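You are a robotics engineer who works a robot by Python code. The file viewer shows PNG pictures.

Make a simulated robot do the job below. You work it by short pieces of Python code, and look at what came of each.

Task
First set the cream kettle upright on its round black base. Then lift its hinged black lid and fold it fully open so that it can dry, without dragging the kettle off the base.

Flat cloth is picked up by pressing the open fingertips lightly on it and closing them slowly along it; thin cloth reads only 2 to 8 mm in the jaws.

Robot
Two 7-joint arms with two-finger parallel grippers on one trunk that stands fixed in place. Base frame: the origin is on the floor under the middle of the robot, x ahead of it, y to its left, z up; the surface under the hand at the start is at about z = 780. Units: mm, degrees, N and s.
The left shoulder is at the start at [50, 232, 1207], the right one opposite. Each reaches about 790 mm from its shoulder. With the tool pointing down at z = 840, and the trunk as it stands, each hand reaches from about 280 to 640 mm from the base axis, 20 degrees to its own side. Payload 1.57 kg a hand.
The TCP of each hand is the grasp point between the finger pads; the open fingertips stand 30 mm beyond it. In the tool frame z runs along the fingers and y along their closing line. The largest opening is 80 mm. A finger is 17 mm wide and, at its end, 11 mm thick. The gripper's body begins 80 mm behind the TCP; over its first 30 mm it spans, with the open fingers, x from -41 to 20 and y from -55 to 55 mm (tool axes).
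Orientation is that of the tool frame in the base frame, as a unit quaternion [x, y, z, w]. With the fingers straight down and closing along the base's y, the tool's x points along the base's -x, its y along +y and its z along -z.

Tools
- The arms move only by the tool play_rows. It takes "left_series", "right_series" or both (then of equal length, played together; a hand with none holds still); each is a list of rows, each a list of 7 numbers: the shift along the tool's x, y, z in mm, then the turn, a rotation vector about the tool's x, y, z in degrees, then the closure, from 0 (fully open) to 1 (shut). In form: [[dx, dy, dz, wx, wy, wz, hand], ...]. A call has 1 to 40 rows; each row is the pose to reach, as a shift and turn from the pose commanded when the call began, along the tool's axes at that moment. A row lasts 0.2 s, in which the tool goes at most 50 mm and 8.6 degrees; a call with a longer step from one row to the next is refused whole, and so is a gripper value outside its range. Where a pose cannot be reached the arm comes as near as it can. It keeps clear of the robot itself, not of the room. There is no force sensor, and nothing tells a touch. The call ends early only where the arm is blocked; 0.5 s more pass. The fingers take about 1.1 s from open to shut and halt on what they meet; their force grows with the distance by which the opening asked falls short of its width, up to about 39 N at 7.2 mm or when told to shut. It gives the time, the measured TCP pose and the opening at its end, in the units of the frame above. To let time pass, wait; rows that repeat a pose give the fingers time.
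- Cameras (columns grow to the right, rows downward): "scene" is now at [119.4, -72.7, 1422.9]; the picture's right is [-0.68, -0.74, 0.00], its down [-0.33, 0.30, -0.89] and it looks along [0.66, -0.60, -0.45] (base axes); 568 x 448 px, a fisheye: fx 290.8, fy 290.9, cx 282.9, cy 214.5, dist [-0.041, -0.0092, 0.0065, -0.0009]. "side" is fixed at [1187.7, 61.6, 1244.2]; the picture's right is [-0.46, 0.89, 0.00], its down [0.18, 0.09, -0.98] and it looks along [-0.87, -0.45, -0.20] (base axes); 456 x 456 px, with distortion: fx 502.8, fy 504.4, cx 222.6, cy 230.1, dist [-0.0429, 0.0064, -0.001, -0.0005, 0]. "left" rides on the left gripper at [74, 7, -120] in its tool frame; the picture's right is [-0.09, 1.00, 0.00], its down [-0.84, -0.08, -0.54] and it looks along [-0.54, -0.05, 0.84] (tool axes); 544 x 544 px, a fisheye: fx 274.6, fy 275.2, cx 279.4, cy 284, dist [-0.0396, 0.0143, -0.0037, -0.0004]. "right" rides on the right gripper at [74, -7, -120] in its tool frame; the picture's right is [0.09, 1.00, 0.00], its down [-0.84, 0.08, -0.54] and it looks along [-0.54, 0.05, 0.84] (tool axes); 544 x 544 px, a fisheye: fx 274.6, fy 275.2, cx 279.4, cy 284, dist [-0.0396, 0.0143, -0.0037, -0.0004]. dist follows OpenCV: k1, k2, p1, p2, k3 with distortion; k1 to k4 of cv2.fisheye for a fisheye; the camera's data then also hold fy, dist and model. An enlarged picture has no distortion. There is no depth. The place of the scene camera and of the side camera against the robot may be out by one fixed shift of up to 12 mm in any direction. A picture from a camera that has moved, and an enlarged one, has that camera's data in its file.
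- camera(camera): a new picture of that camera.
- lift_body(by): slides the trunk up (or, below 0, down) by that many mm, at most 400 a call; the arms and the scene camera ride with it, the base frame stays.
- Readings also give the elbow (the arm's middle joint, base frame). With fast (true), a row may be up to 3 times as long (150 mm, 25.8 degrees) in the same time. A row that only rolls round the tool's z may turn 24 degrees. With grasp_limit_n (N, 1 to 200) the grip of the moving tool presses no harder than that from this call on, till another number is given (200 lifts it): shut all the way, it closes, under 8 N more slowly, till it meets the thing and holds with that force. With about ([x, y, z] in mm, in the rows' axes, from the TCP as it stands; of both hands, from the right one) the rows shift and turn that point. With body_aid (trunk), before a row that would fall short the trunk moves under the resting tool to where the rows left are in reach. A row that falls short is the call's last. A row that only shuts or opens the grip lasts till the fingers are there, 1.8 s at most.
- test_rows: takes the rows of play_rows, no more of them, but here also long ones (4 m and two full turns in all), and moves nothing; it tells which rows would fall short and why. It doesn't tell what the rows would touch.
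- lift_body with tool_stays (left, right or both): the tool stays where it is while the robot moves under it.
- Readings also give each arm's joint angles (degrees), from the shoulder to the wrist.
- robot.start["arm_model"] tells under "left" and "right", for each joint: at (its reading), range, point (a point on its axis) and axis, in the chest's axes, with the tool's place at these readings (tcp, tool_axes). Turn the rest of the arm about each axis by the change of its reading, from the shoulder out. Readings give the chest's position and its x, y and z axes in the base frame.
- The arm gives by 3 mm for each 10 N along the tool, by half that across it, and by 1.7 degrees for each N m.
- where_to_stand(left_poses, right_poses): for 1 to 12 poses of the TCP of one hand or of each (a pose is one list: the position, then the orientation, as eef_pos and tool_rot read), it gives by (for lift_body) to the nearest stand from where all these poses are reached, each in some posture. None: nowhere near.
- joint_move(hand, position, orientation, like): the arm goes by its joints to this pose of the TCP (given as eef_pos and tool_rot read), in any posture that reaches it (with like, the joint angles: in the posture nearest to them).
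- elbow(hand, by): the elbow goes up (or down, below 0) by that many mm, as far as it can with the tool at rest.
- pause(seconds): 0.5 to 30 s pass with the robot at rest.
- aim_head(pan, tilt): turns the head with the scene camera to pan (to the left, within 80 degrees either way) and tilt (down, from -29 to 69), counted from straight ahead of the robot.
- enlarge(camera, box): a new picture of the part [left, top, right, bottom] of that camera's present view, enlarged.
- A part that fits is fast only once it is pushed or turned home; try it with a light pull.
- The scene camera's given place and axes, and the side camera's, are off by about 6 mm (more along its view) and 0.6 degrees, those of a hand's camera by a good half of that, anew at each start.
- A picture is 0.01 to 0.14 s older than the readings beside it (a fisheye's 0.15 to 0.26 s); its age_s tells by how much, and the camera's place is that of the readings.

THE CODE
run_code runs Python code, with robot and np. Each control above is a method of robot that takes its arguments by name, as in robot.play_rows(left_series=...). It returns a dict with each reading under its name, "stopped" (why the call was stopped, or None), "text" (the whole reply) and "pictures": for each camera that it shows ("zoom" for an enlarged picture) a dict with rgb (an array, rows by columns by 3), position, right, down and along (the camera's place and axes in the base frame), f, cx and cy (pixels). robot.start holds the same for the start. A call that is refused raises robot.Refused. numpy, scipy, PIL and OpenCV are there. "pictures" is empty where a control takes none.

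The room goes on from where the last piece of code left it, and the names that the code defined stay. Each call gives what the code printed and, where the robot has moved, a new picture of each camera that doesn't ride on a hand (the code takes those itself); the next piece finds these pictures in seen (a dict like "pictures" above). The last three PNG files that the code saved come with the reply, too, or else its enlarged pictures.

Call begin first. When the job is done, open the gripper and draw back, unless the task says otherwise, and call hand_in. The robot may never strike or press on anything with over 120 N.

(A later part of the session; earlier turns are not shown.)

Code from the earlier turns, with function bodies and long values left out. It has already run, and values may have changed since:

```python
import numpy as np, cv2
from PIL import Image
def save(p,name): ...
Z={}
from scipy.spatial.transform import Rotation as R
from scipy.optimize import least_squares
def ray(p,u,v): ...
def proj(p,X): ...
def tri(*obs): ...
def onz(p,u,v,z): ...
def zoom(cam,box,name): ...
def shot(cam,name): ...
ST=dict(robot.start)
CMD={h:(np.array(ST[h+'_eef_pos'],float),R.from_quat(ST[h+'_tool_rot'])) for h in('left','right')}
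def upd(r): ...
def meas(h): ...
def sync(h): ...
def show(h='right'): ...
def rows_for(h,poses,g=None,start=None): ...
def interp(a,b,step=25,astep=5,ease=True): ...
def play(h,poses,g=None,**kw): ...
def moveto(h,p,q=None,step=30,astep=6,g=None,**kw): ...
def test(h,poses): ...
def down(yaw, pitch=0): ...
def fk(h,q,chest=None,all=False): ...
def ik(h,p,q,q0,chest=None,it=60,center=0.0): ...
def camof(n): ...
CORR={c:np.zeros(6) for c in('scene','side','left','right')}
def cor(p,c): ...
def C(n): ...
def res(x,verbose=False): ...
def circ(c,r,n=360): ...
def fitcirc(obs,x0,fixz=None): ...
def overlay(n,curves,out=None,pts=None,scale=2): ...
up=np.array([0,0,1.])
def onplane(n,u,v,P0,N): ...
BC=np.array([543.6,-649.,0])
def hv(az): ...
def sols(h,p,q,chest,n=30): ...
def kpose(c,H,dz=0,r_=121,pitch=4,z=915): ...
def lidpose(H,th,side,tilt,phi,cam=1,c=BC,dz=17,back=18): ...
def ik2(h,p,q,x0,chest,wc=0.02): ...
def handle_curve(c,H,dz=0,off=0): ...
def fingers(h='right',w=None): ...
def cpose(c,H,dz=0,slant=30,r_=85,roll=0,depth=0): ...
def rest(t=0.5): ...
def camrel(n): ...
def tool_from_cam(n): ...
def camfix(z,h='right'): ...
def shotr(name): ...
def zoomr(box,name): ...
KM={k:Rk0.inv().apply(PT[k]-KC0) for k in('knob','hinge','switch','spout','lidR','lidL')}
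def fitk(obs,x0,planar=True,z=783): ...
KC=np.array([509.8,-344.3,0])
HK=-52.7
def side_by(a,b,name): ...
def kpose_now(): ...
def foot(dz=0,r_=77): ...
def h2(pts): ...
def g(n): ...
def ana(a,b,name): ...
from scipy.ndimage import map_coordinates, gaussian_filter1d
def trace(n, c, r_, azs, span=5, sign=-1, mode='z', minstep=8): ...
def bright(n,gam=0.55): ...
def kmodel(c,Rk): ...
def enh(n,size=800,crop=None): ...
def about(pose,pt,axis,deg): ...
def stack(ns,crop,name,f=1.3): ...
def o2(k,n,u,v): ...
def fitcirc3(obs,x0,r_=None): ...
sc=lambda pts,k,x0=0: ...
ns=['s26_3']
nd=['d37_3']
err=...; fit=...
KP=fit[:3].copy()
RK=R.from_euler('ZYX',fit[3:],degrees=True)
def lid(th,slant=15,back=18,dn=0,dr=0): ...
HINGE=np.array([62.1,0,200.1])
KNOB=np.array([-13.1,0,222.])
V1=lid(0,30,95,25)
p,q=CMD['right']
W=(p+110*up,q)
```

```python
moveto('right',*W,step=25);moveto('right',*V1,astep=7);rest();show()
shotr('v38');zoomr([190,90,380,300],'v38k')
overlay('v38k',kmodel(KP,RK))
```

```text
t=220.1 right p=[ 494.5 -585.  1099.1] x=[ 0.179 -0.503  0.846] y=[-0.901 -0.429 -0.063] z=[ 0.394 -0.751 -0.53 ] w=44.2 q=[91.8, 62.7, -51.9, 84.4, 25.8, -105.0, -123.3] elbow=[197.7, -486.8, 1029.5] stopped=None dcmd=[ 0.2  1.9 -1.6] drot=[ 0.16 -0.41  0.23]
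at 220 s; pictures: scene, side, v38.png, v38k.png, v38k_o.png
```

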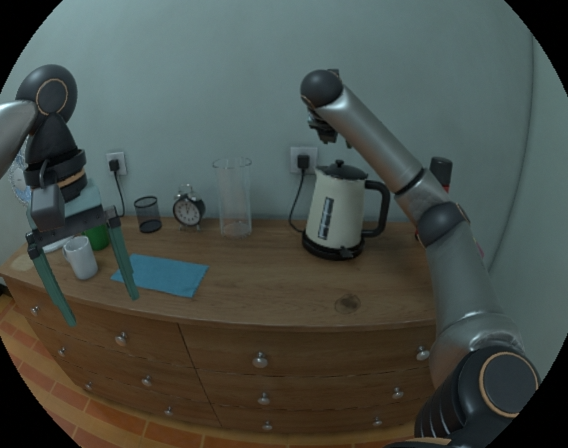

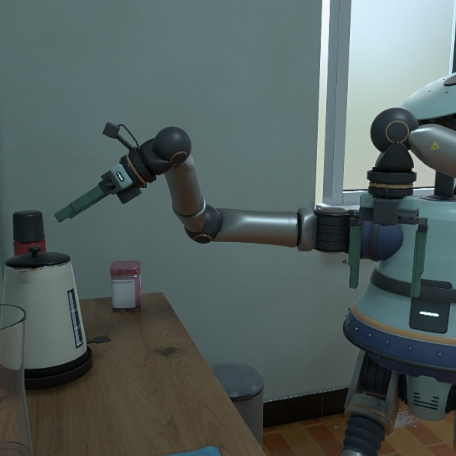

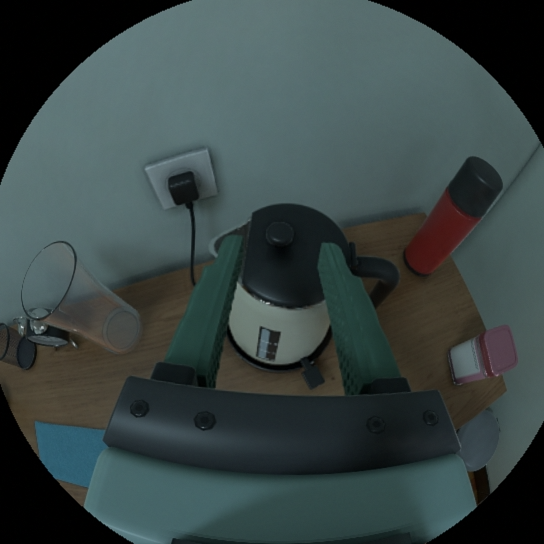

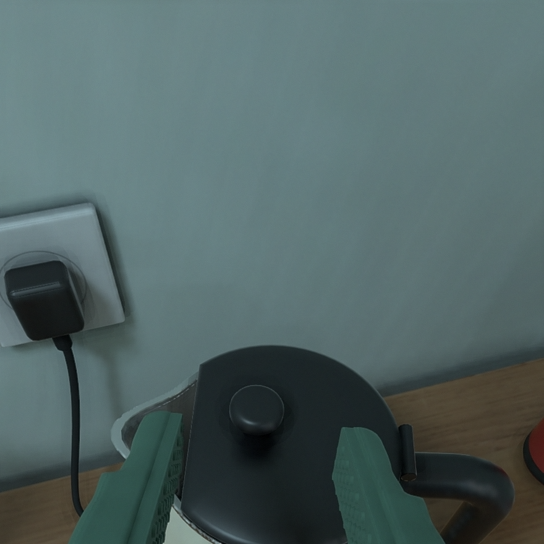

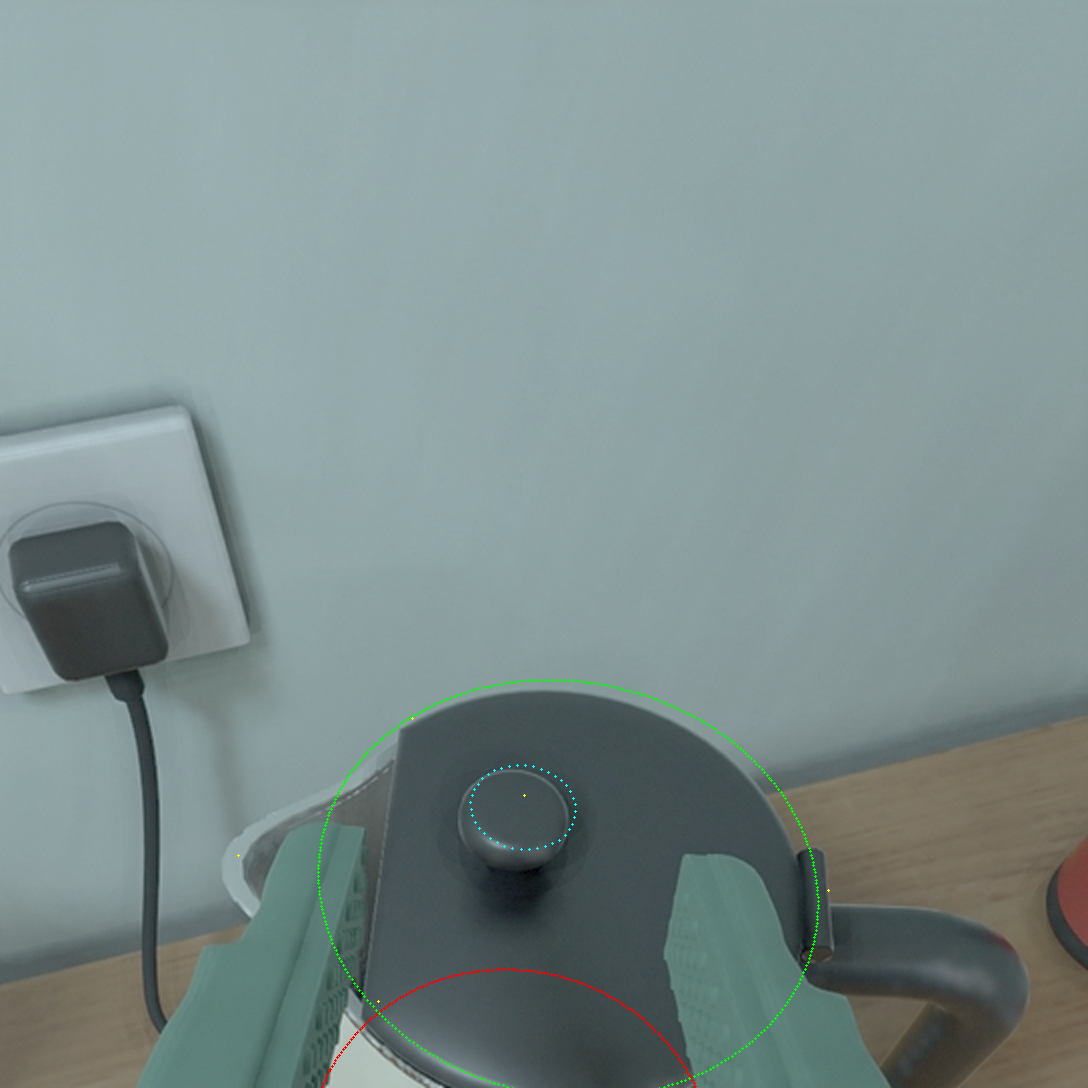

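```python
def pol(P,c): d=P-c;return round(float(np.hypot(d[0],d[1])),1),round(float(np.degrees(np.arctan2(d[1],d[0]))),1),round(float(P[2]),1)
for nm,n,pts,c in (('start','v1b',[(346,229),(385,290),(426,378)],BC),('start scene','s1',[(362,187),(320,145)],BC),('lift1','s12',h2([(445,697),(225,512)]),BC+[-7,-5,0]),('lift2','s24',sc([(362,476),(236,374)],860/568),np.array([528.5,-654,0]))):
    print(nm,[pol(onz(C(n),u,v,802.5),c) for u,v in pts])
V2=(np.array([560,-500,1010.]),down(-75,50))
print(test('right',[(np.array([520,-520,1080.]),down(-70,55)),V2]))
```

```text
start [(48.9, 97.6, 802.5), (51.8, 59.0, 802.5), (80.8, 23.6, 802.5)]
start scene [(50.8, 95.5, 802.5), (82.2, 25.0, 802.5)]
lift1 [(52.5, 96.0, 802.5), (80.7, 22.8, 802.5)]
lift2 [(45.8, 76.8, 802.5), (78.8, 21.7, 802.5)]
right hand would fall short: row 1, 2 (row 1: joint 3, 7 at its end (1 is at the shoulder); short by 43.0 mm and 106.0 degrees; another posture of the arm reaches the last pose; with body_aid the robot looks for a place from which the rows are in reach)
at 220 s; pictures: scene, side
```

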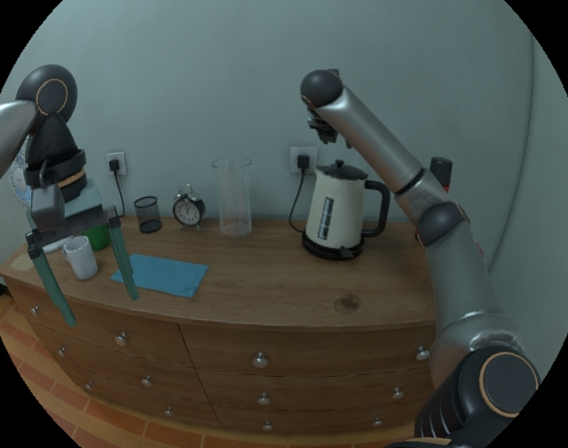

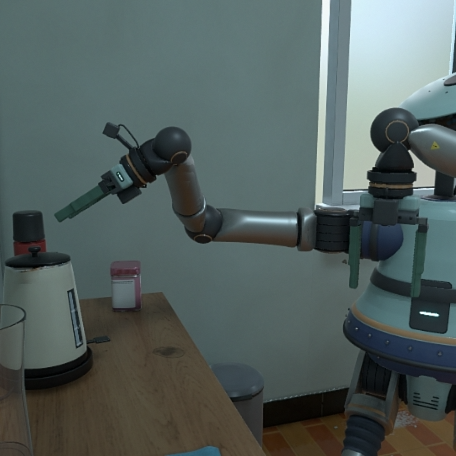

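```python
zoom('scene',[293,205,373,270],'s29');zoom('side',[0,320,100,410],'d40');zoomr([205,290,355,400],'v38b')
Image.fromarray(cv2.resize(bright('s29'),None,fx=2,fy=2,interpolation=cv2.INTER_CUBIC)).save('a1.png')
Image.fromarray(cv2.resize(bright('d40'),None,fx=2,fy=2,interpolation=cv2.INTER_CUBIC)).save('a2.png')
Image.fromarray(cv2.resize(bright('v38b'),None,fx=2,fy=2,interpolation=cv2.INTER_CUBIC)).save('a3.png')
```

```text
at 220 s; pictures: a1.png, a2.png, a3.png
```

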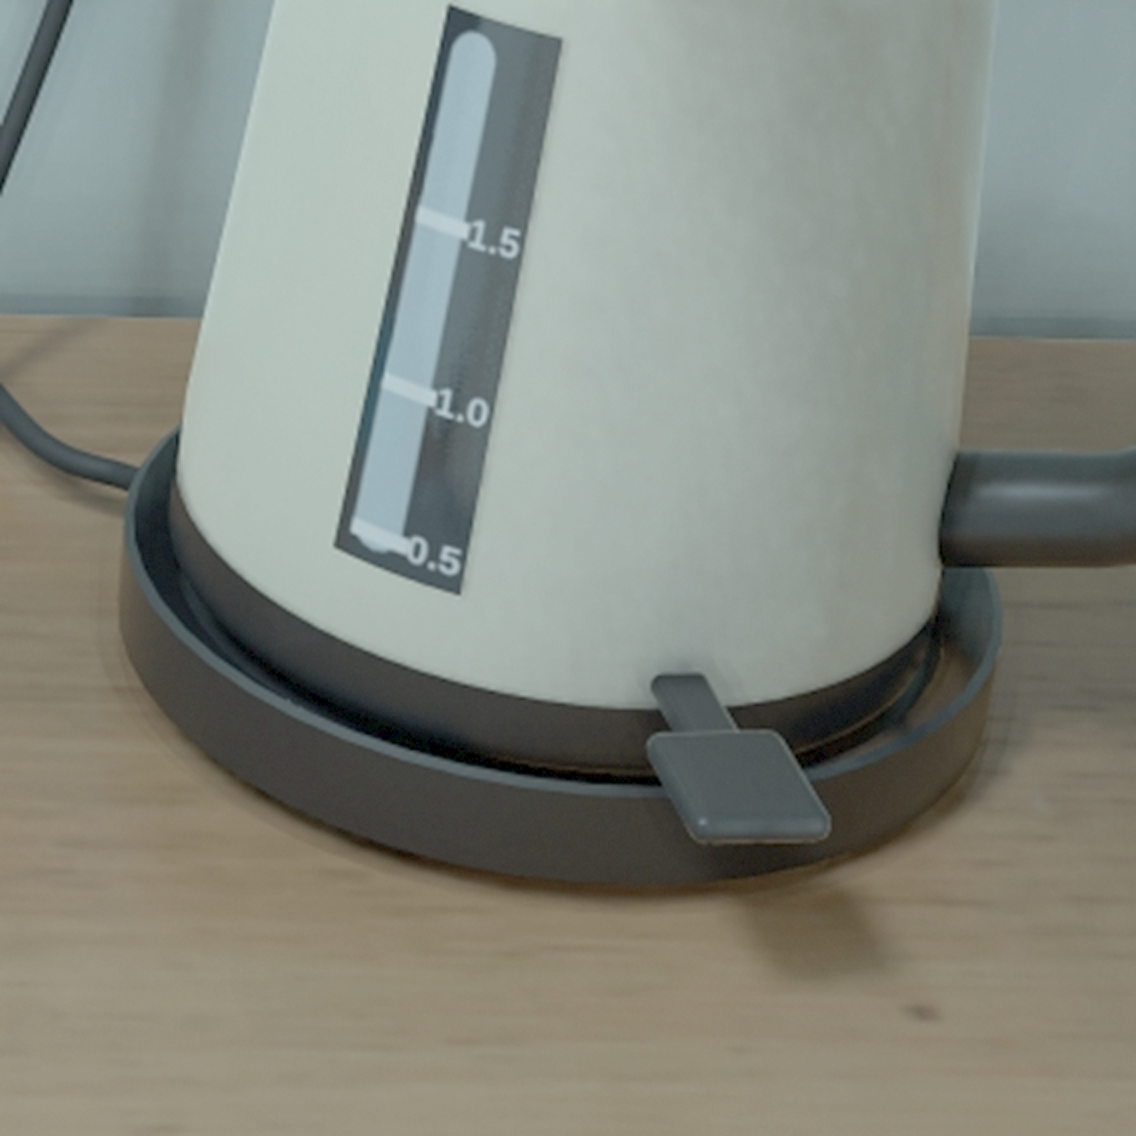

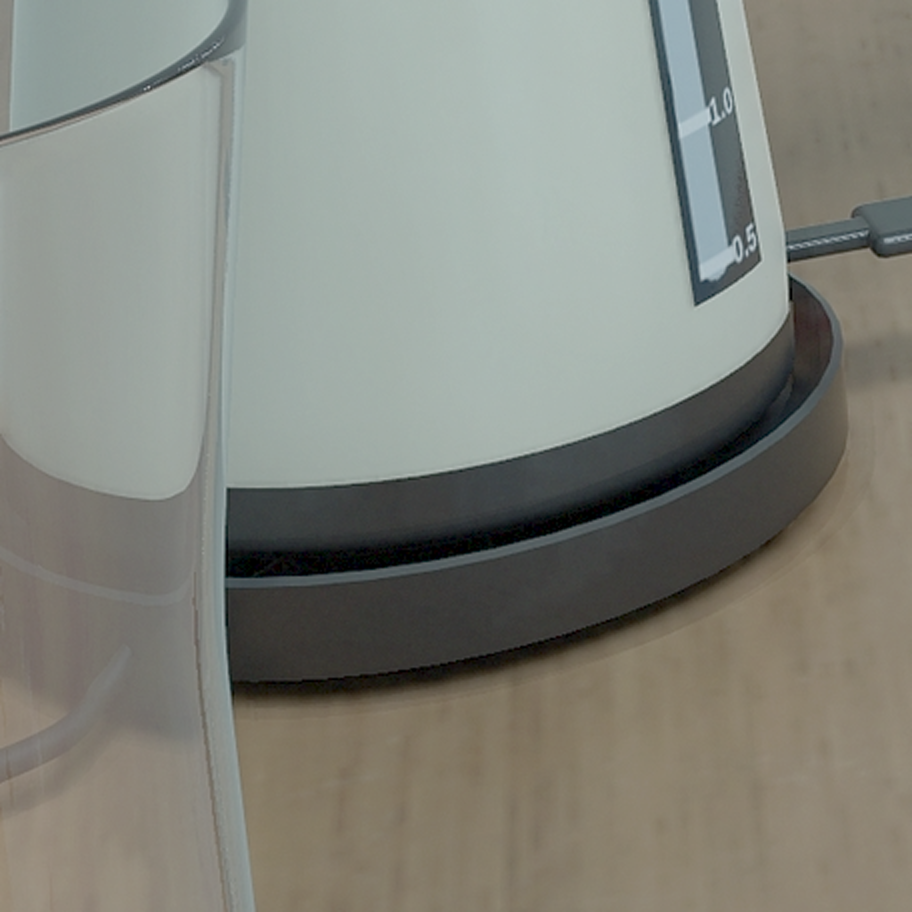

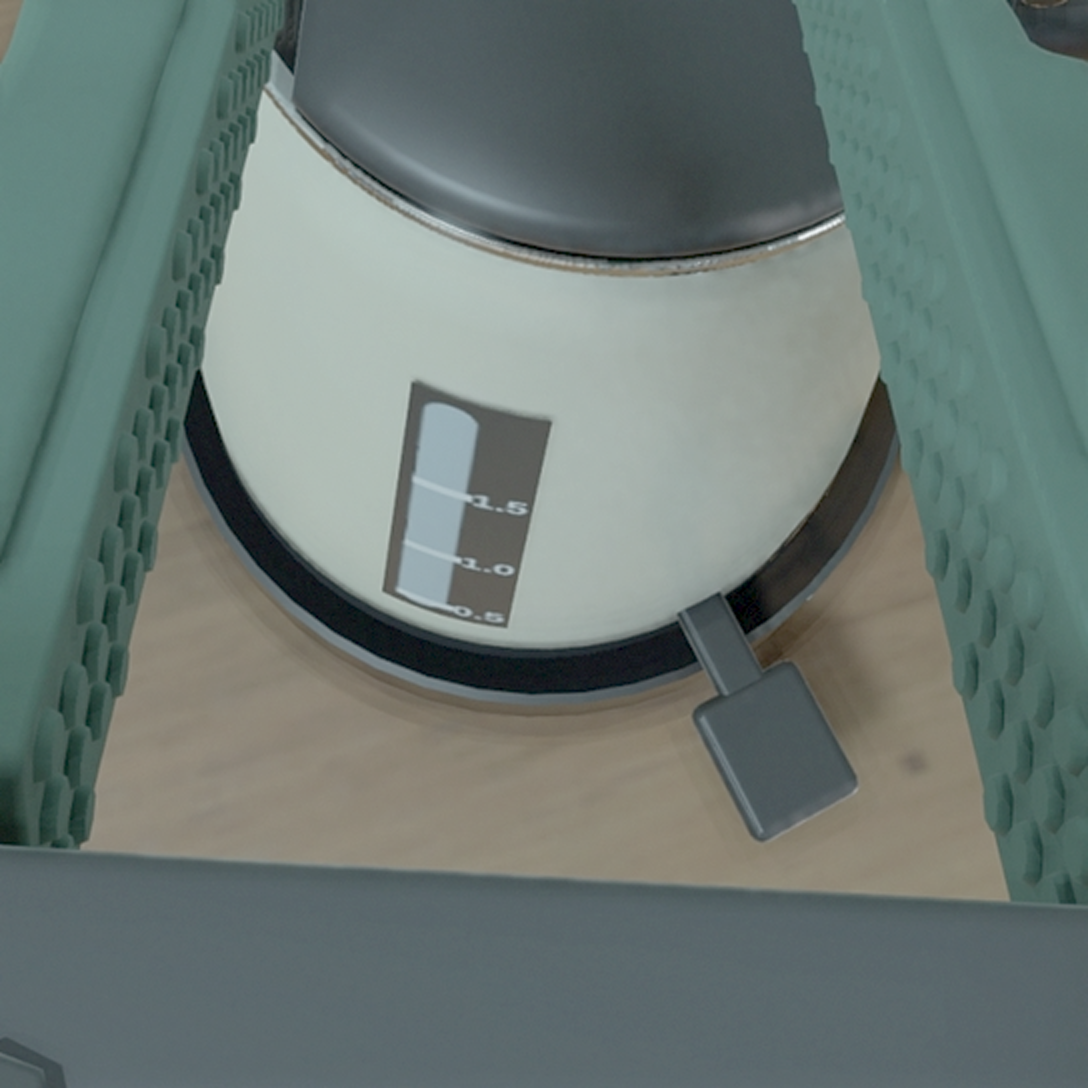

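```python
def rep(nm,x):
    print(nm,'c',x[:3].round(1),'tilt',round(float(np.degrees(np.hypot(x[3],x[4]))),2),'high side az',round(float(np.degrees(np.arctan2(-x[4],-x[3])))),'N',x[3:5])
b0,e=fitcirc3({'s3':h2([(121,555),(993,622),(620,815),(300,745),(850,775),(160,470),(960,540)]),'d17':h2([(737,385),(700,465),(560,552),(400,605),(250,625),(690,325)]),'d2':[(220,95),(367,145),(110,272),(280,234),(110,111),(300,103)]},[544,-650,807,0,0,89.5],r_=89.7);rep('base flat',b0);print(e)
b1,e=fitcirc3({'s29':h2([(124,530),(150,452),(150,615),(250,695),(400,758),(600,797),(900,757),(980,690),(1002,620),(985,570)]),'d40':h2([(230,588),(400,578),(600,530),(750,465),(825,400),(843,350),(825,300),(795,275)])},[528,-654,807,0,0,89.5],r_=89.7);rep('base now',b1);print(e)
k1,e=fitcirc3({'s29':trace('s29',KP+15*up,78,list(range(50,140,8))+list(range(170,215,8)),9),'d40':trace('d40',KP+20*up,78,range(45,135,6),9)},[528,-654,820,0,0,78.5],r_=78.5);rep('kettle now',k1);print(e)
k0,e=fitcirc3({'s3':trace('s3',BC+834*up,78,list(range(50,140,8))+list(range(170,215,8)),9),'d17':trace('d17',BC+834*up,78,range(45,135,6),9)},[544,-650,834,0,0,78.5],r_=78.5);rep('kettle carried (0.9 deg nose-up, az 52)',k0)
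k0,e=fitcirc3({'s2':trace('s2',KC+798*up,78,range(60,235,8),7),'d13':trace('d13',KC+798*up,78,range(-40,110,8),7)},[510,-344,798,0,0,78.5],r_=78.5);rep('kettle on table',k0)
```

```text
base flat c [ 544.4 -651.   806.6] tilt 0.41 high side az -146 N [0.006 0.004]
[ 0.2  0.3  0.6 -1.5  0.3  0.2 -0.8  0.8  0.6 -0.3  0.8  0.3 -0.8  0.7
  0.8  0.3 -1.   0.3 -0.7  0.1  0. ]
base now c [ 526.9 -653.7  806.5] tilt 2.12 high side az 71 N [-0.012 -0.035]
[ 0.   0.6  1.7  0.5 -0.4  0.1  1.1  0.3  0.6 -0.  -0.2  0.3 -0.5  0.1
 -0.6 -1.2 -0.4  0.8 -0.1 -0.4]
kettle now c [ 529.2 -649.3  819.6] tilt 5.87 high side az 64 N [-0.045 -0.092]
[ 8.3 -0.2  0.5  0.7  0.7  0.9  0.5  0.4 -0.2  0.1  0.5  1.1  1.6 -0.5
 -0.4  0.1  0.3 -0.3  0.  -0.4 -0.9 -1.  -1.6 -1.9 -2.2 -2.3  0.4 -0.4
 -0.9]
kettle carried (0.9 deg nose-up, az 52) c [ 544.9 -648.6  835.1] tilt 1.59 high side az 38 N [-0.022 -0.017]
kettle on table c [ 511.8 -344.1  798.3] tilt 0.26 high side az -117 N [0.002 0.004]
at 220 s; pictures: none, as the robot has not moved
```

```python
def sil(n,c,Rk,sides=(1,-1),zs=np.linspace(45,150,12),r0=78.5,k=0.095):
    p=C(n);im=Z[n]['rgb'].astype(float);out=[]
    for z in zs:
        A=c+Rk.apply([0,0,z]);v=A-p['position'];t=np.cross(v,Rk.apply(up));t/=np.linalg.norm(t)
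        for sg in sides:
            rr=r0-k*(z-15)+np.linspace(-9,9,91);uv=proj(p,A+sg*np.outer(rr,t))
            if uv.min()<1 or uv.max()>im.shape[0]-2: continue
            d=sum(np.abs(gaussian_filter1d(map_coordinates(im[...,ch],[uv[:,1],uv[:,0]],order=1),2.5,order=1)) for ch in range(3));i=np.argmax(d)
            if 4<i<86: out.append((n,*uv[i]))
    return out
def fitcone(obs,x0,zc,rk=None):
    def f(x):
        N=np.array([x[2],x[3],1.]);N/=np.linalg.norm(N);c=np.array([x[0],x[1],zc]);r0,k=(x[4],x[5]) if rk is None else rk;out=[]
        for n,u,v in obs:
            o,d=ray(C(n),u,v);ts=np.linspace(-60,60,241)+(c+100*N-o)@d;P=o+np.outer(ts,d)-c;z=P@N
            out.append((np.sqrt((P**2).sum(1)-z**2)-(r0-k*(z-15))).min())
        return np.array(out)
    s=least_squares(f,x0,loss='cauchy',f_scale=0.5,x_scale=[1,1,.01,.01,1,.01]);return s.x,f(s.x).round(1)
R0=R.from_euler('z',HK,degrees=True);c0=np.array([511.5,-344.2,783])
x,e=fitcone(sil('s2',c0,R0)+sil('d13',c0,R0),[511,-344,0,0,78.5,.095],783);print('table',x.round(3),e);RKc=(x[4],x[5])
zoom('scene',[275,145,400,275],'s30');zoom('side',[0,240,160,400],'d41')
x,e=fitcone(sil('s30',KP,RK)+sil('d41',KP,RK),[528,-650,-.03,-.05,78.5,.095],803,RKc);print('now',x.round(3),np.degrees(np.hypot(x[2],x[3])).round(2),e)
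```

```text
table [ 5.11205e+02 -3.44155e+02 -2.70000e-02 -2.00000e-03  8.01700e+01
  9.70000e-02] [-5.4  0.  -5.6 -0.  -5.7 -0.  -6.1 -0.1 -6.2 -0.1 -6.6 -0.1 -6.7 -0.1
 -7.1  0.  -7.  -0.  -4.6 -0.  -5.  -0.1 -5.3 -0.1  0.1  0.2  0.  -0.1
 -0.1  0.1  0.1  0.  -0.  -0.   0.1 -0.1  0.2  0.1 -0.1  0.   0.1 -0.
  0.2  0.1  0.1  0.3  0.   0. ]
now [ 5.32715e+02 -6.58291e+02 -3.60000e-02 -4.60000e-02  7.85000e+01
  9.50000e-02] 3.33 [-0.6 -0.5 -0.7 -0.3 -0.6 -0.3 -0.8 -0.4 -0.9 -0.4 -1.  -0.2 -1.  -0.3
 -2.5 -0.1 -2.6 -0.1 -2.8 -0.2 -2.7 -0.  -2.6 -0.   0.1  0.   5.6 -0.1
  0.1 -0.  -0.1  0.1  0.  -0.1  4.9  4.6]
at 220 s; pictures: s30.png, d41.png
```

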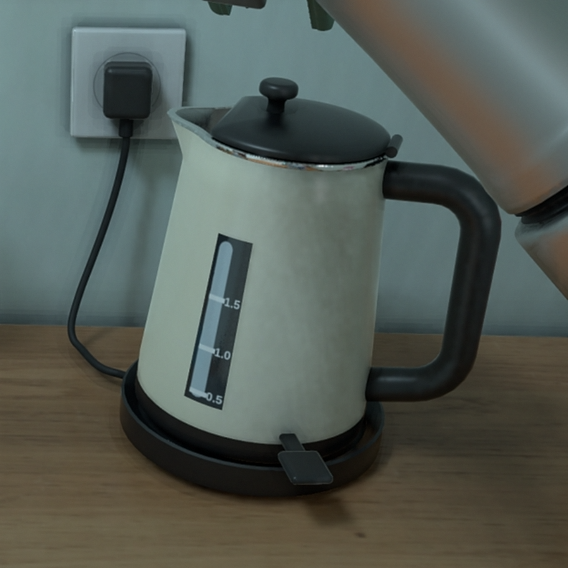

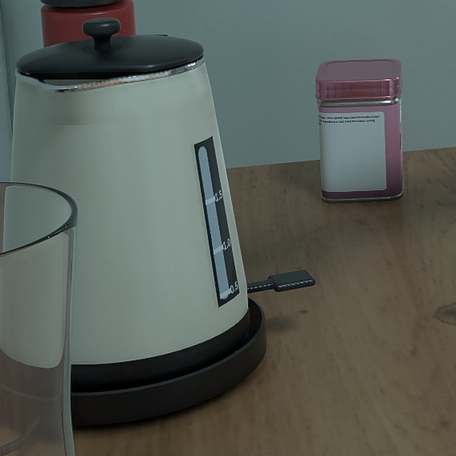

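```python
CORR['right'][0]+=1.4
zoomr([225,190,375,320],'v38c')
print('knob',tri((C('v38k'),257,407),(C('s30'),279,84),(C('d41'),102,22)))
KP=KP+np.array([0,0,-2.5])
print('model',(KP+RK.apply(KM['knob'])).round(1))
moveto('right',*lid(0,12,45,30),g=1.0);
moveto('right',*lid(0,12,8,24),step=10);rest();show()
zoom('side',[0,235,90,325],'d42');shotr('v39');zoom('scene',[275,145,400,275],'s31')
overlay('d42',kmodel(KP,RK)+fingers())
```

```text
knob (array([ 531. , -655.3, 1028.7]), [2.2, 1.1, 2.6])
model [ 531.9 -657.3 1026.8]
t=223.8 right p=[ 529.2 -651.1 1048. ] x=[ 0.056 -0.249  0.967] y=[-0.902 -0.428 -0.058] z=[ 0.428 -0.869 -0.248] w=0.0 q=[78.6, 68.5, -57.5, 82.2, 11.5, -81.6, -110.9] elbow=[172.5, -499.2, 999.7] stopped=None dcmd=[ 1.4  0.4 -0.7] drot=[0.32 0.02 0.21]
at 224 s; pictures: scene, side, v39.png, s31.png, d42_o.png
```

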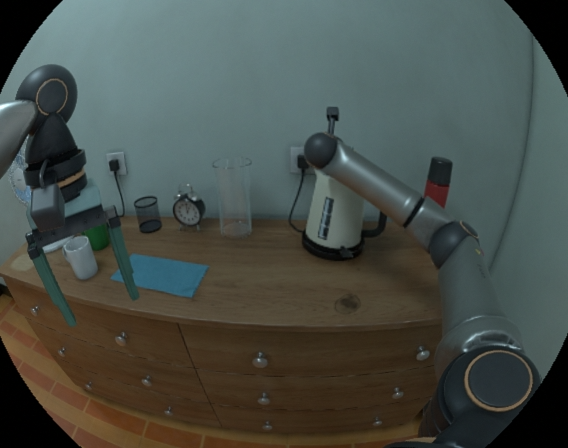

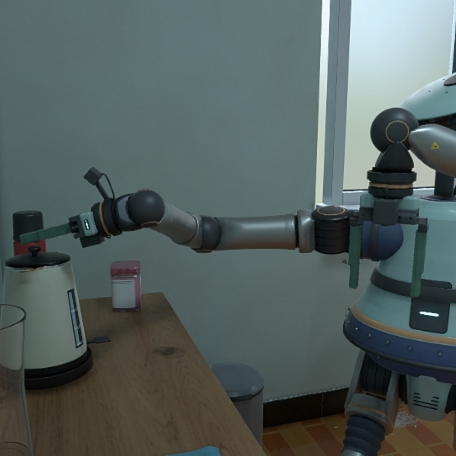

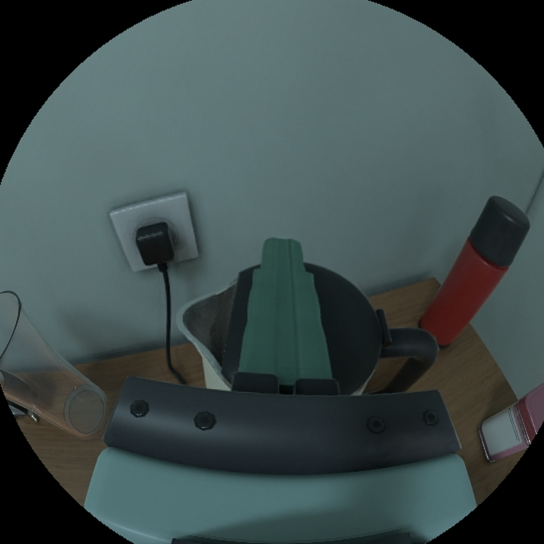

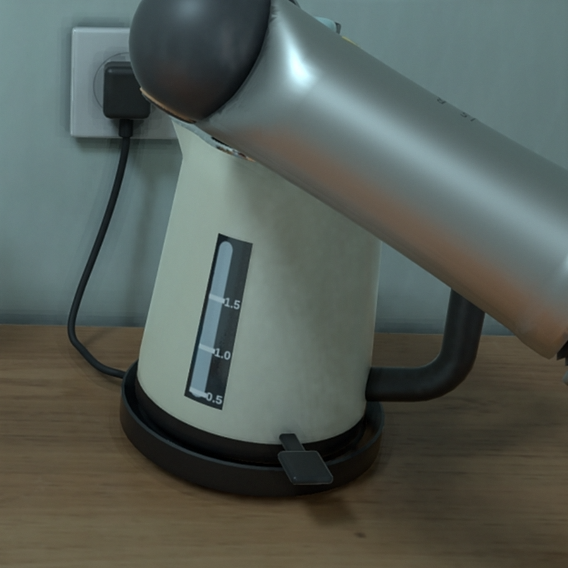

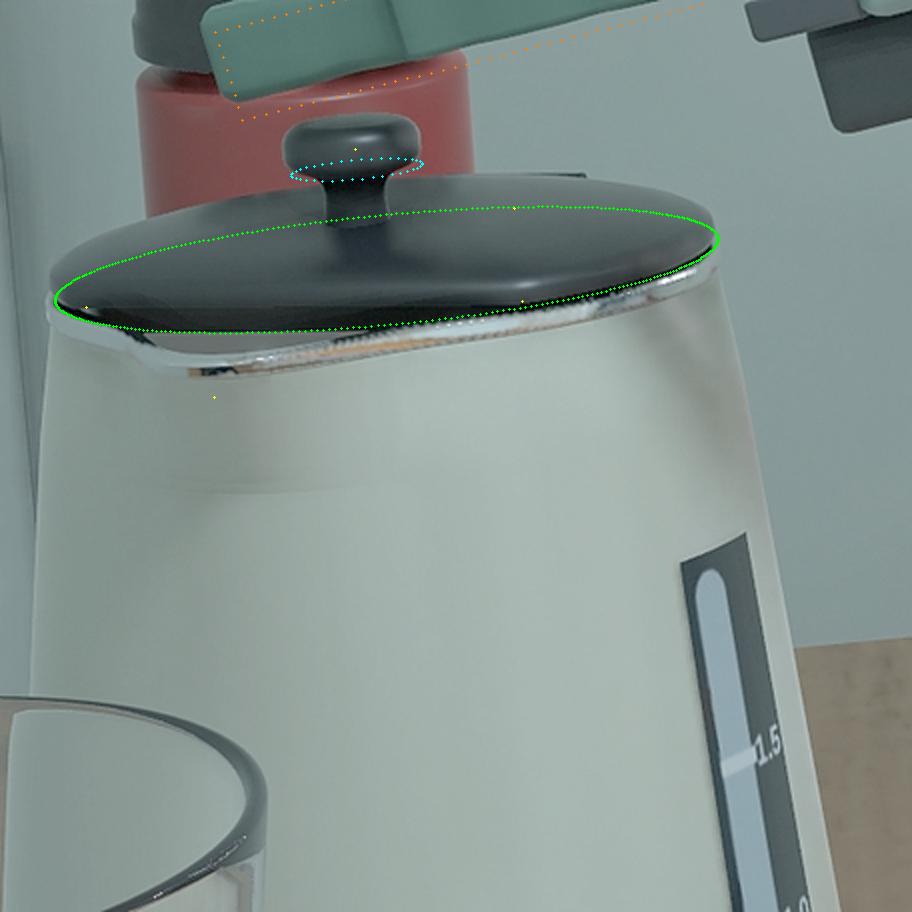

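```python
def track(ref,new,pts,hw=14,sr=22):
    a=cv2.cvtColor(Z[ref]['rgb'],cv2.COLOR_RGB2GRAY).astype(np.float32);b=cv2.cvtColor(Z[new]['rgb'],cv2.COLOR_RGB2GRAY).astype(np.float32);out={}
    for k,(u,v) in pts.items():
        T=a[v-hw:v+hw+1,u-hw:u+hw+1];y0=max(0,v-hw-sr);x0=max(0,u-hw-sr);S=b[y0:v+hw+sr+1,x0:u+hw+sr+1];m=cv2.matchTemplate(S,T,cv2.TM_CCOEFF_NORMED);j,i=np.unravel_index(m.argmax(),m.shape)
        def sub(l,c,r): return 0.5*(l-r)/(l-2*c+r) if l-2*c+r<0 else 0
        dx=sub(*m[j,i-1:i+2]) if 0<i<m.shape[1]-1 else 0;dy=sub(*m[j-1:j+2,i]) if 0<j<m.shape[0]-1 else 0
        out[k]=(round(float(x0+i+hw+dx-u),1),round(float(y0+j+hw+dy-v),1))
    return out
SP={'gtop':(235,243),'gbot':(205,400),'switch':(305,467),'baseL':(128,432),'baseR':(372,462),'socket':(76,130)}
DP={'knob':(101,28),'gtop':(205,150),'switch':(293,279),'baseR':(255,365),'baseN':(110,420)}
def look(tag,ref=('s31','d41')):
    zoom('scene',[275,145,400,275],'s_'+tag);zoom('side',[0,240,160,400],'d_'+tag)
    print('   scene',track(ref[0],'s_'+tag,SP));print('   side ',track(ref[1],'d_'+tag,DP))
def brief():
    p,q=meas('right');print('t',ST['time'],'p',p,'dcmd',(p-CMD['right'][0]).round(1),'drot',np.degrees((q*CMD['right'][1].inv()).as_rotvec()).round(2),'w',ST['right_gripper_width'],ST['stopped'])
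P0=CMD['right'];arc=0.93*hv(50)-0.37*up
play('right',[(P0[0]-dz*up,P0[1]) for dz in(3,5.5,7,8,8)]);brief();look('p0')
play('right',[(P0[0]-dz*up+a*arc,P0[1]) for dz,a in((9,1),(10,2),(10,2))]);brief();look('p1')
play('right',[(P0[0]-dz*up+a*arc,P0[1]) for dz,a in((10.5,3),(11,4),(11,4))]);brief();look('p2')
```

```text
t 224.8 p [ 528.9 -647.4 1039.6] dcmd [ 1.1  4.1 -1.1] drot [ 0.23 -0.12  0.2 ] w 0.0 None
   scene {'gtop': (0.0, -0.0), 'gbot': (0.0, -0.0), 'switch': (0.0, 0.0), 'baseL': (0.0, -0.0), 'baseR': (-0.0, 0.0), 'socket': (0.0, -0.0)}
   side  {'knob': (-0.0, -0.2), 'gtop': (0.0, -0.0), 'switch': (0.0, 0.0), 'baseR': (0.0, 0.0), 'baseN': (0.0, 0.1)}
t 225.7 p [ 529.4 -647.7 1039.2] dcmd [0.5 2.3 1.2] drot [-0.03 -0.32 -0.03] w 0.0 None
   scene {'gtop': (-1.0, 1.7), 'gbot': (-0.7, 1.2), 'switch': (-0.3, 1.4), 'baseL': (-0.2, 1.2), 'baseR': (0.1, 0.4), 'socket': (0.0, 0.8)}
   side  {'knob': (0.4, 0.6), 'gtop': (0.5, 1.1), 'switch': (2.7, -0.0), 'baseR': (-0.1, 0.7), 'baseN': (5.9, -0.0)}
t 226.5 p [ 530.9 -646.3 1039.7] dcmd [0.8 2.3 3.5] drot [ 0.05 -0.37  0.03] w 0.0 None
   scene {'gtop': (-2.8, 2.3), 'gbot': (-1.1, 2.1), 'switch': (-0.5, 1.6), 'baseL': (-0.0, 1.9), 'baseR': (-0.0, 0.3), 'socket': (0.1, 1.0)}
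   side  {'knob': (1.3, 1.0), 'gtop': (1.0, 1.8), 'switch': (1.2, 0.9), 'baseR': (-0.1, 0.7), 'baseN': (-0.5, 0.7)}
at 226 s; pictures: scene, side, d_p1.png, s_p2.png, d_p2.png
```

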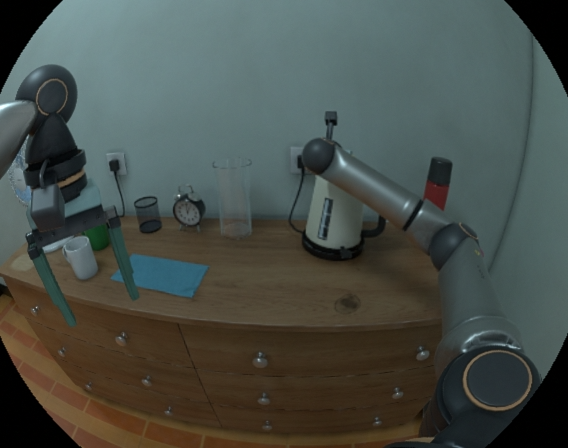

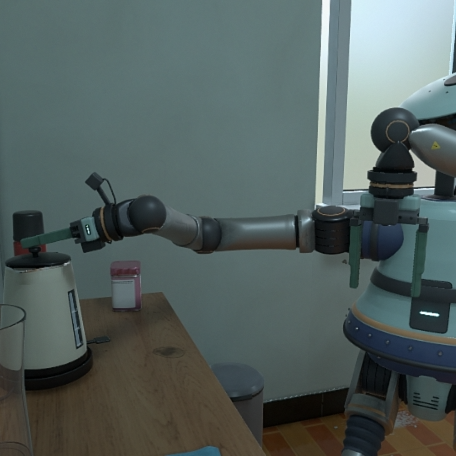

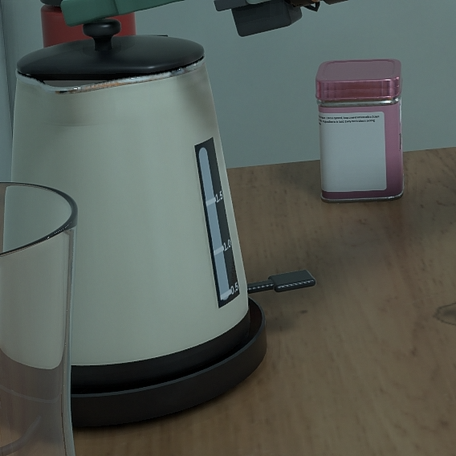

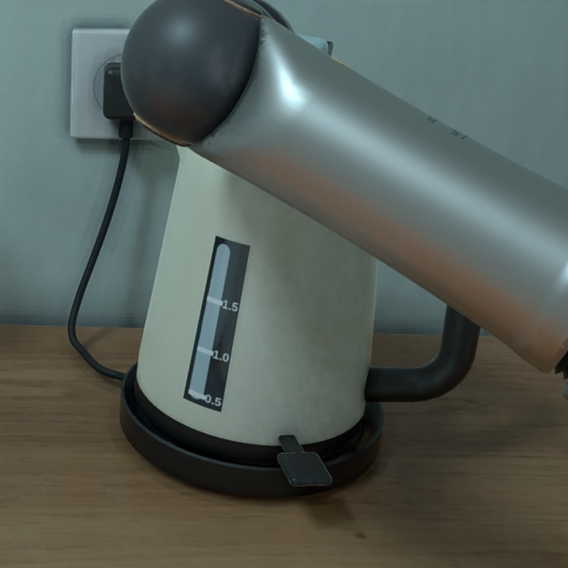

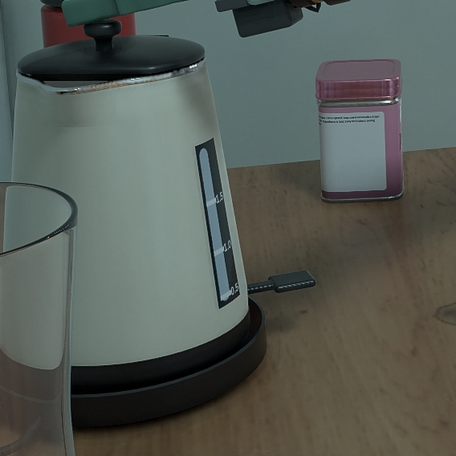

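```python
rest(2);brief();look('p3')
play('right',[(P0[0]-dz*up+a*arc,P0[1]) for dz,a in((11,5),(11,6),(11,6))]);rest(2);brief();look('p4')
play('right',[(P0[0]-dz*up+a*arc,P0[1]) for dz,a in((10.5,7),(10.5,8),(10.5,8))]);rest(2);brief();look('p5')
```

```text
t 228.5 p [ 530.9 -646.3 1039.7] dcmd [0.8 2.3 3.5] drot [ 0.05 -0.37  0.03] w 0.0 None
   scene {'gtop': (-2.9, 2.1), 'gbot': (-1.1, 1.9), 'switch': (-1.0, 1.4), 'baseL': (-0.0, 1.8), 'baseR': (-0.1, 0.2), 'socket': (0.0, 0.9)}
   side  {'knob': (1.1, 1.0), 'gtop': (0.9, 1.8), 'switch': (0.8, 0.9), 'baseR': (-0.1, 0.7), 'baseN': (-0.6, 0.8)}
t 231.4 p [ 531.8 -646.3 1039.4] dcmd [0.5 0.9 3.9] drot [-0.17 -0.43  0.03] w 0.0 None
   scene {'gtop': (-5.2, 3.2), 'gbot': (-2.1, 2.8), 'switch': (-1.4, 2.3), 'baseL': (-0.9, 1.8), 'baseR': (-1.2, 0.6), 'socket': (-0.0, 1.0)}
   side  {'knob': (-9.0, -8.9), 'gtop': (1.7, 3.1), 'switch': (4.7, 0.8), 'baseR': (0.1, 1.0), 'baseN': (-2.0, 0.9)}
t 234.1 p [ 531.8 -646.  1039.5] dcmd [-0.7 -0.2  4.2] drot [-0.22 -0.47 -0.15] w 0.0 None
   scene {'gtop': (-5.5, 3.4), 'gbot': (-2.2, 2.9), 'switch': (-1.1, 2.6), 'baseL': (-0.9, 1.8), 'baseR': (-1.2, 0.5), 'socket': (-0.1, 1.0)}
   side  {'knob': (-8.7, -8.9), 'gtop': (1.9, 3.2), 'switch': (5.4, 0.9), 'baseR': (0.1, 1.1), 'baseN': (-1.6, 1.0)}
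at 234 s; pictures: scene, side, d_p4.png, s_p5.png, d_p5.png
```

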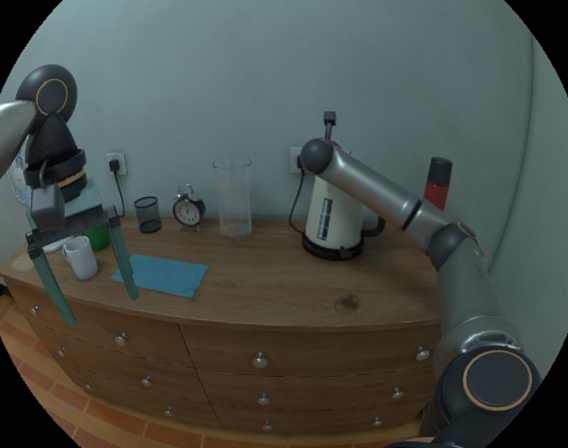

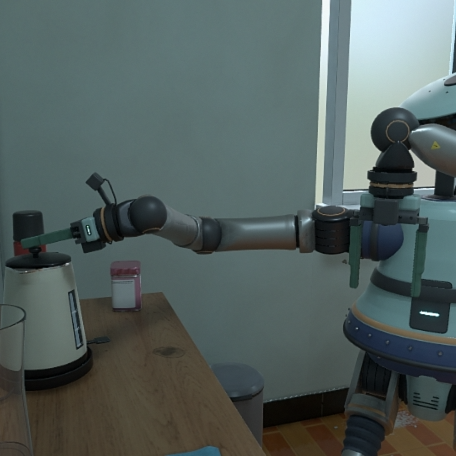

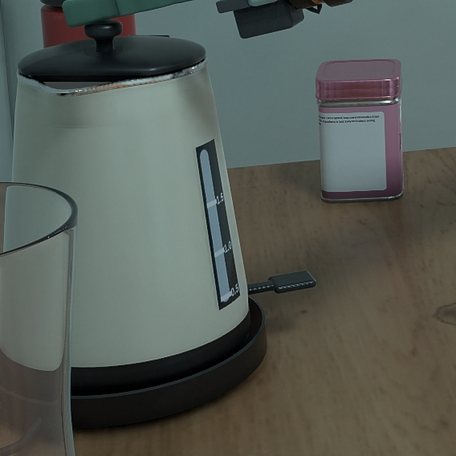

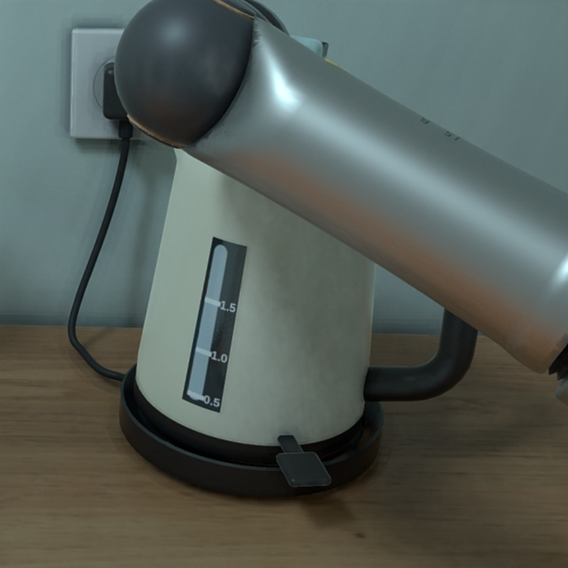

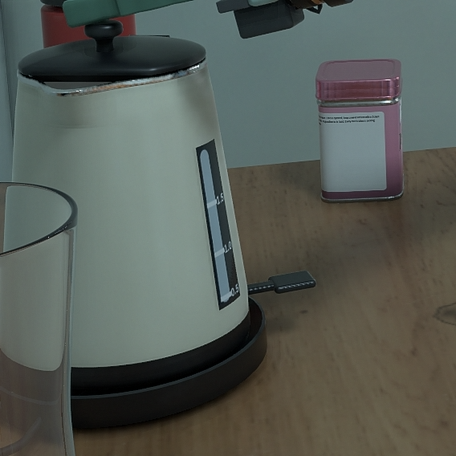

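```python
play('right',[(P0[0]-dz*up+a*arc,P0[1]) for dz,a in((9,6),(7.5,5),(6,4),(3,4),(0,4),(-5,4),(-5,4))]);brief();look('p6')
rest(3);look('p7')
stack(('s31','s_p5','s_p7'),(40,320,420,520),'a1.png',2.2);stack(('d41','d_p5','d_p7'),(0,270,330,456),'a2.png',2.2)
```

```text
t 235.7 p [ 531.2 -646.8 1051.6] dcmd [ 1.1  1.8 -0.6] drot [ 0.38 -0.02  0.14] w 0.0 None
   scene {'gtop': (-2.1, 0.0), 'gbot': (-2.0, -0.1), 'switch': (-2.8, 0.1), 'baseL': (-1.1, 0.3), 'baseR': (-0.4, -0.2), 'socket': (0.0, 0.0)}
   side  {'knob': (0.3, 0.2), 'gtop': (-0.1, 0.6), 'switch': (0.9, 0.9), 'baseR': (1.1, 0.2), 'baseN': (5.0, 0.0)}
   scene {'gtop': (-1.9, 0.3), 'gbot': (-2.0, 0.4), 'switch': (-1.9, 1.0), 'baseL': (-0.0, 1.9), 'baseR': (0.8, 0.7), 'socket': (0.0, 0.0)}
   side  {'knob': (1.5, 0.1), 'gtop': (1.3, 0.2), 'switch': (0.1, 0.9), 'baseR': (1.9, 0.8), 'baseN': (3.8, -0.1)}
at 239 s; pictures: scene, side, d_p7.png, a1.png, a2.png
```

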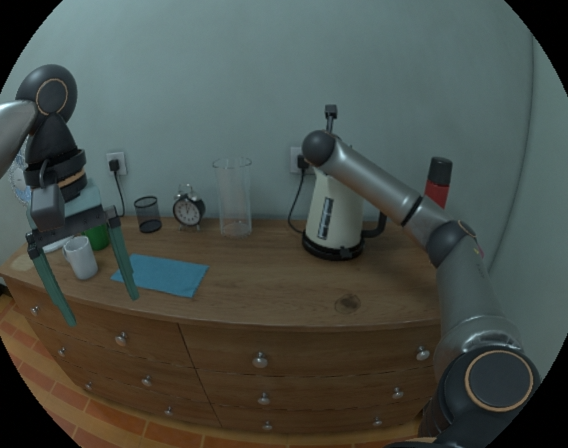

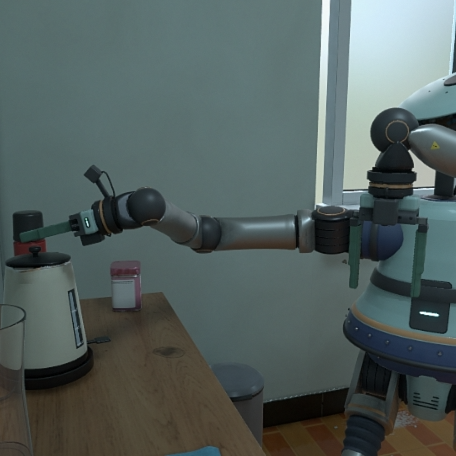

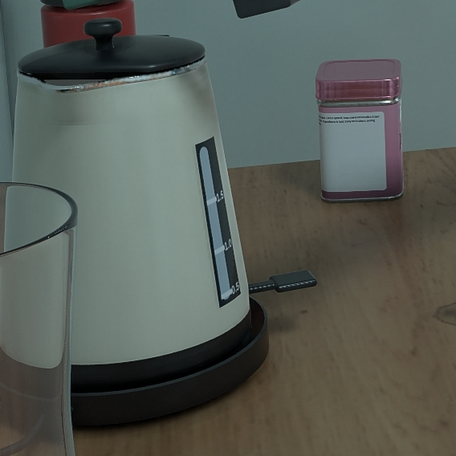

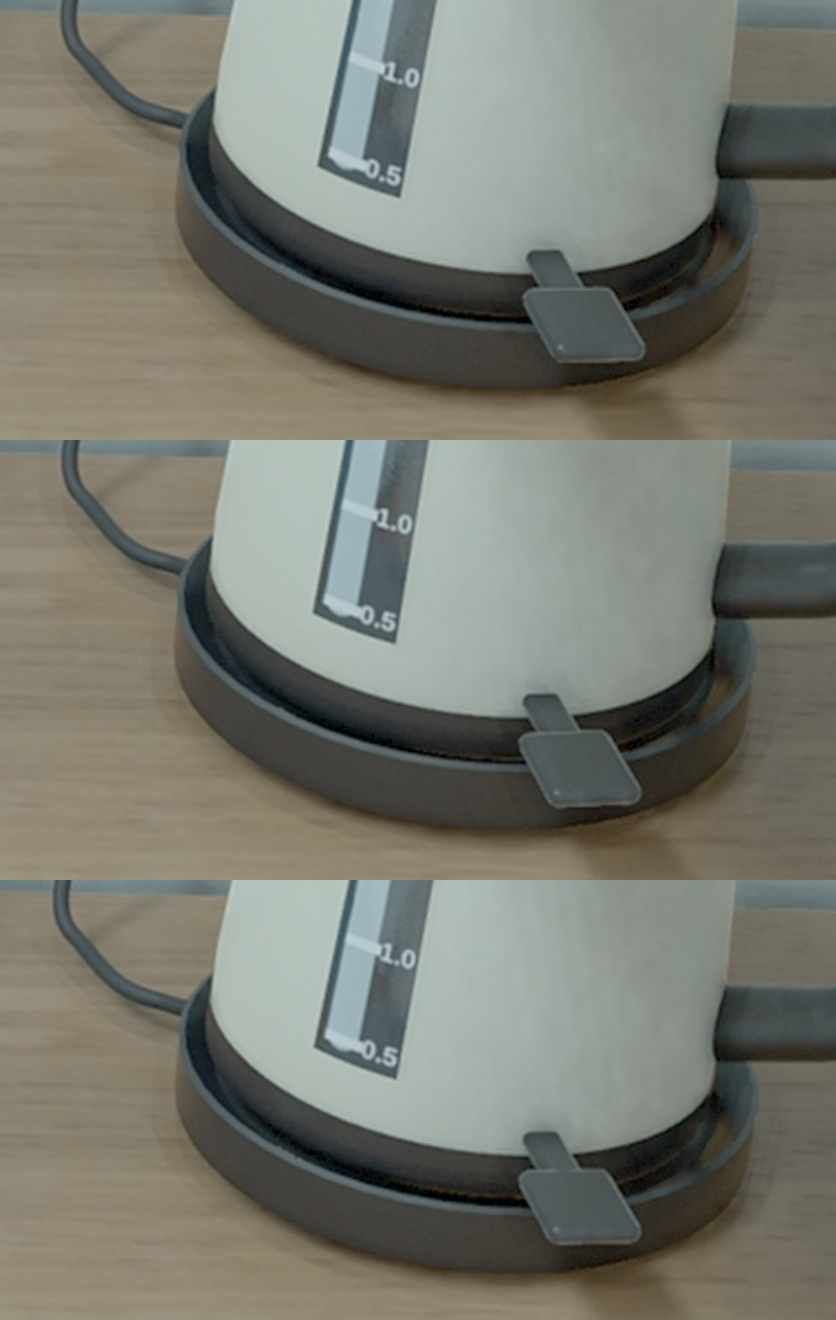

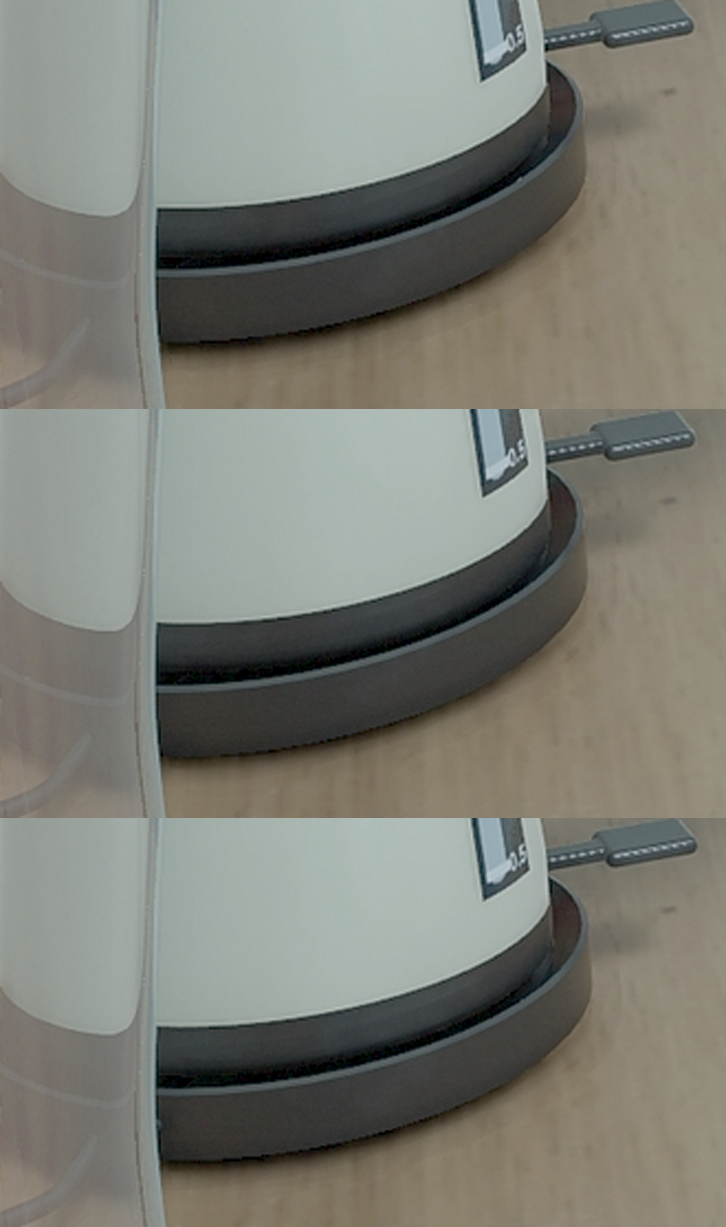

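```python
KP=KP+1.2*hv(40)
moveto('right',*lid(0,12,50,22),step=15,g=0.45)
moveto('right',*lid(0,12,45,1.5),step=8)
moveto('right',*lid(0,12,14,1.5),step=7);rest();brief()
zoom('side',[0,235,90,325],'d43');zoomr([210,200,360,330],'v40k');look('l0')
overlay('v40k',kmodel(KP,RK)+fingers());Image.fromarray(cv2.resize(bright('d43'),None,fx=2,fy=2,interpolation=cv2.INTER_CUBIC)).save('a1.png');shotr('v40')
```

```text
t 243.5 p [ 529.5 -643.1 1027.4] dcmd [ 2.6  1.1 -0.3] drot [ 0.38 -0.02  0.14] w 44.2 None
   scene {'gtop': (-1.8, 0.3), 'gbot': (-2.0, 0.4), 'switch': (-1.9, 1.0), 'baseL': (-0.0, 1.9), 'baseR': (-0.0, 1.7), 'socket': (-0.0, -0.0)}
   side  {'knob': (8.4, 14.7), 'gtop': (1.3, 0.1), 'switch': (0.1, 0.9), 'baseR': (1.9, 0.8), 'baseN': (3.6, -0.1)}
at 243 s; pictures: scene, side, v40k_o.png, a1.png, v40.png
```

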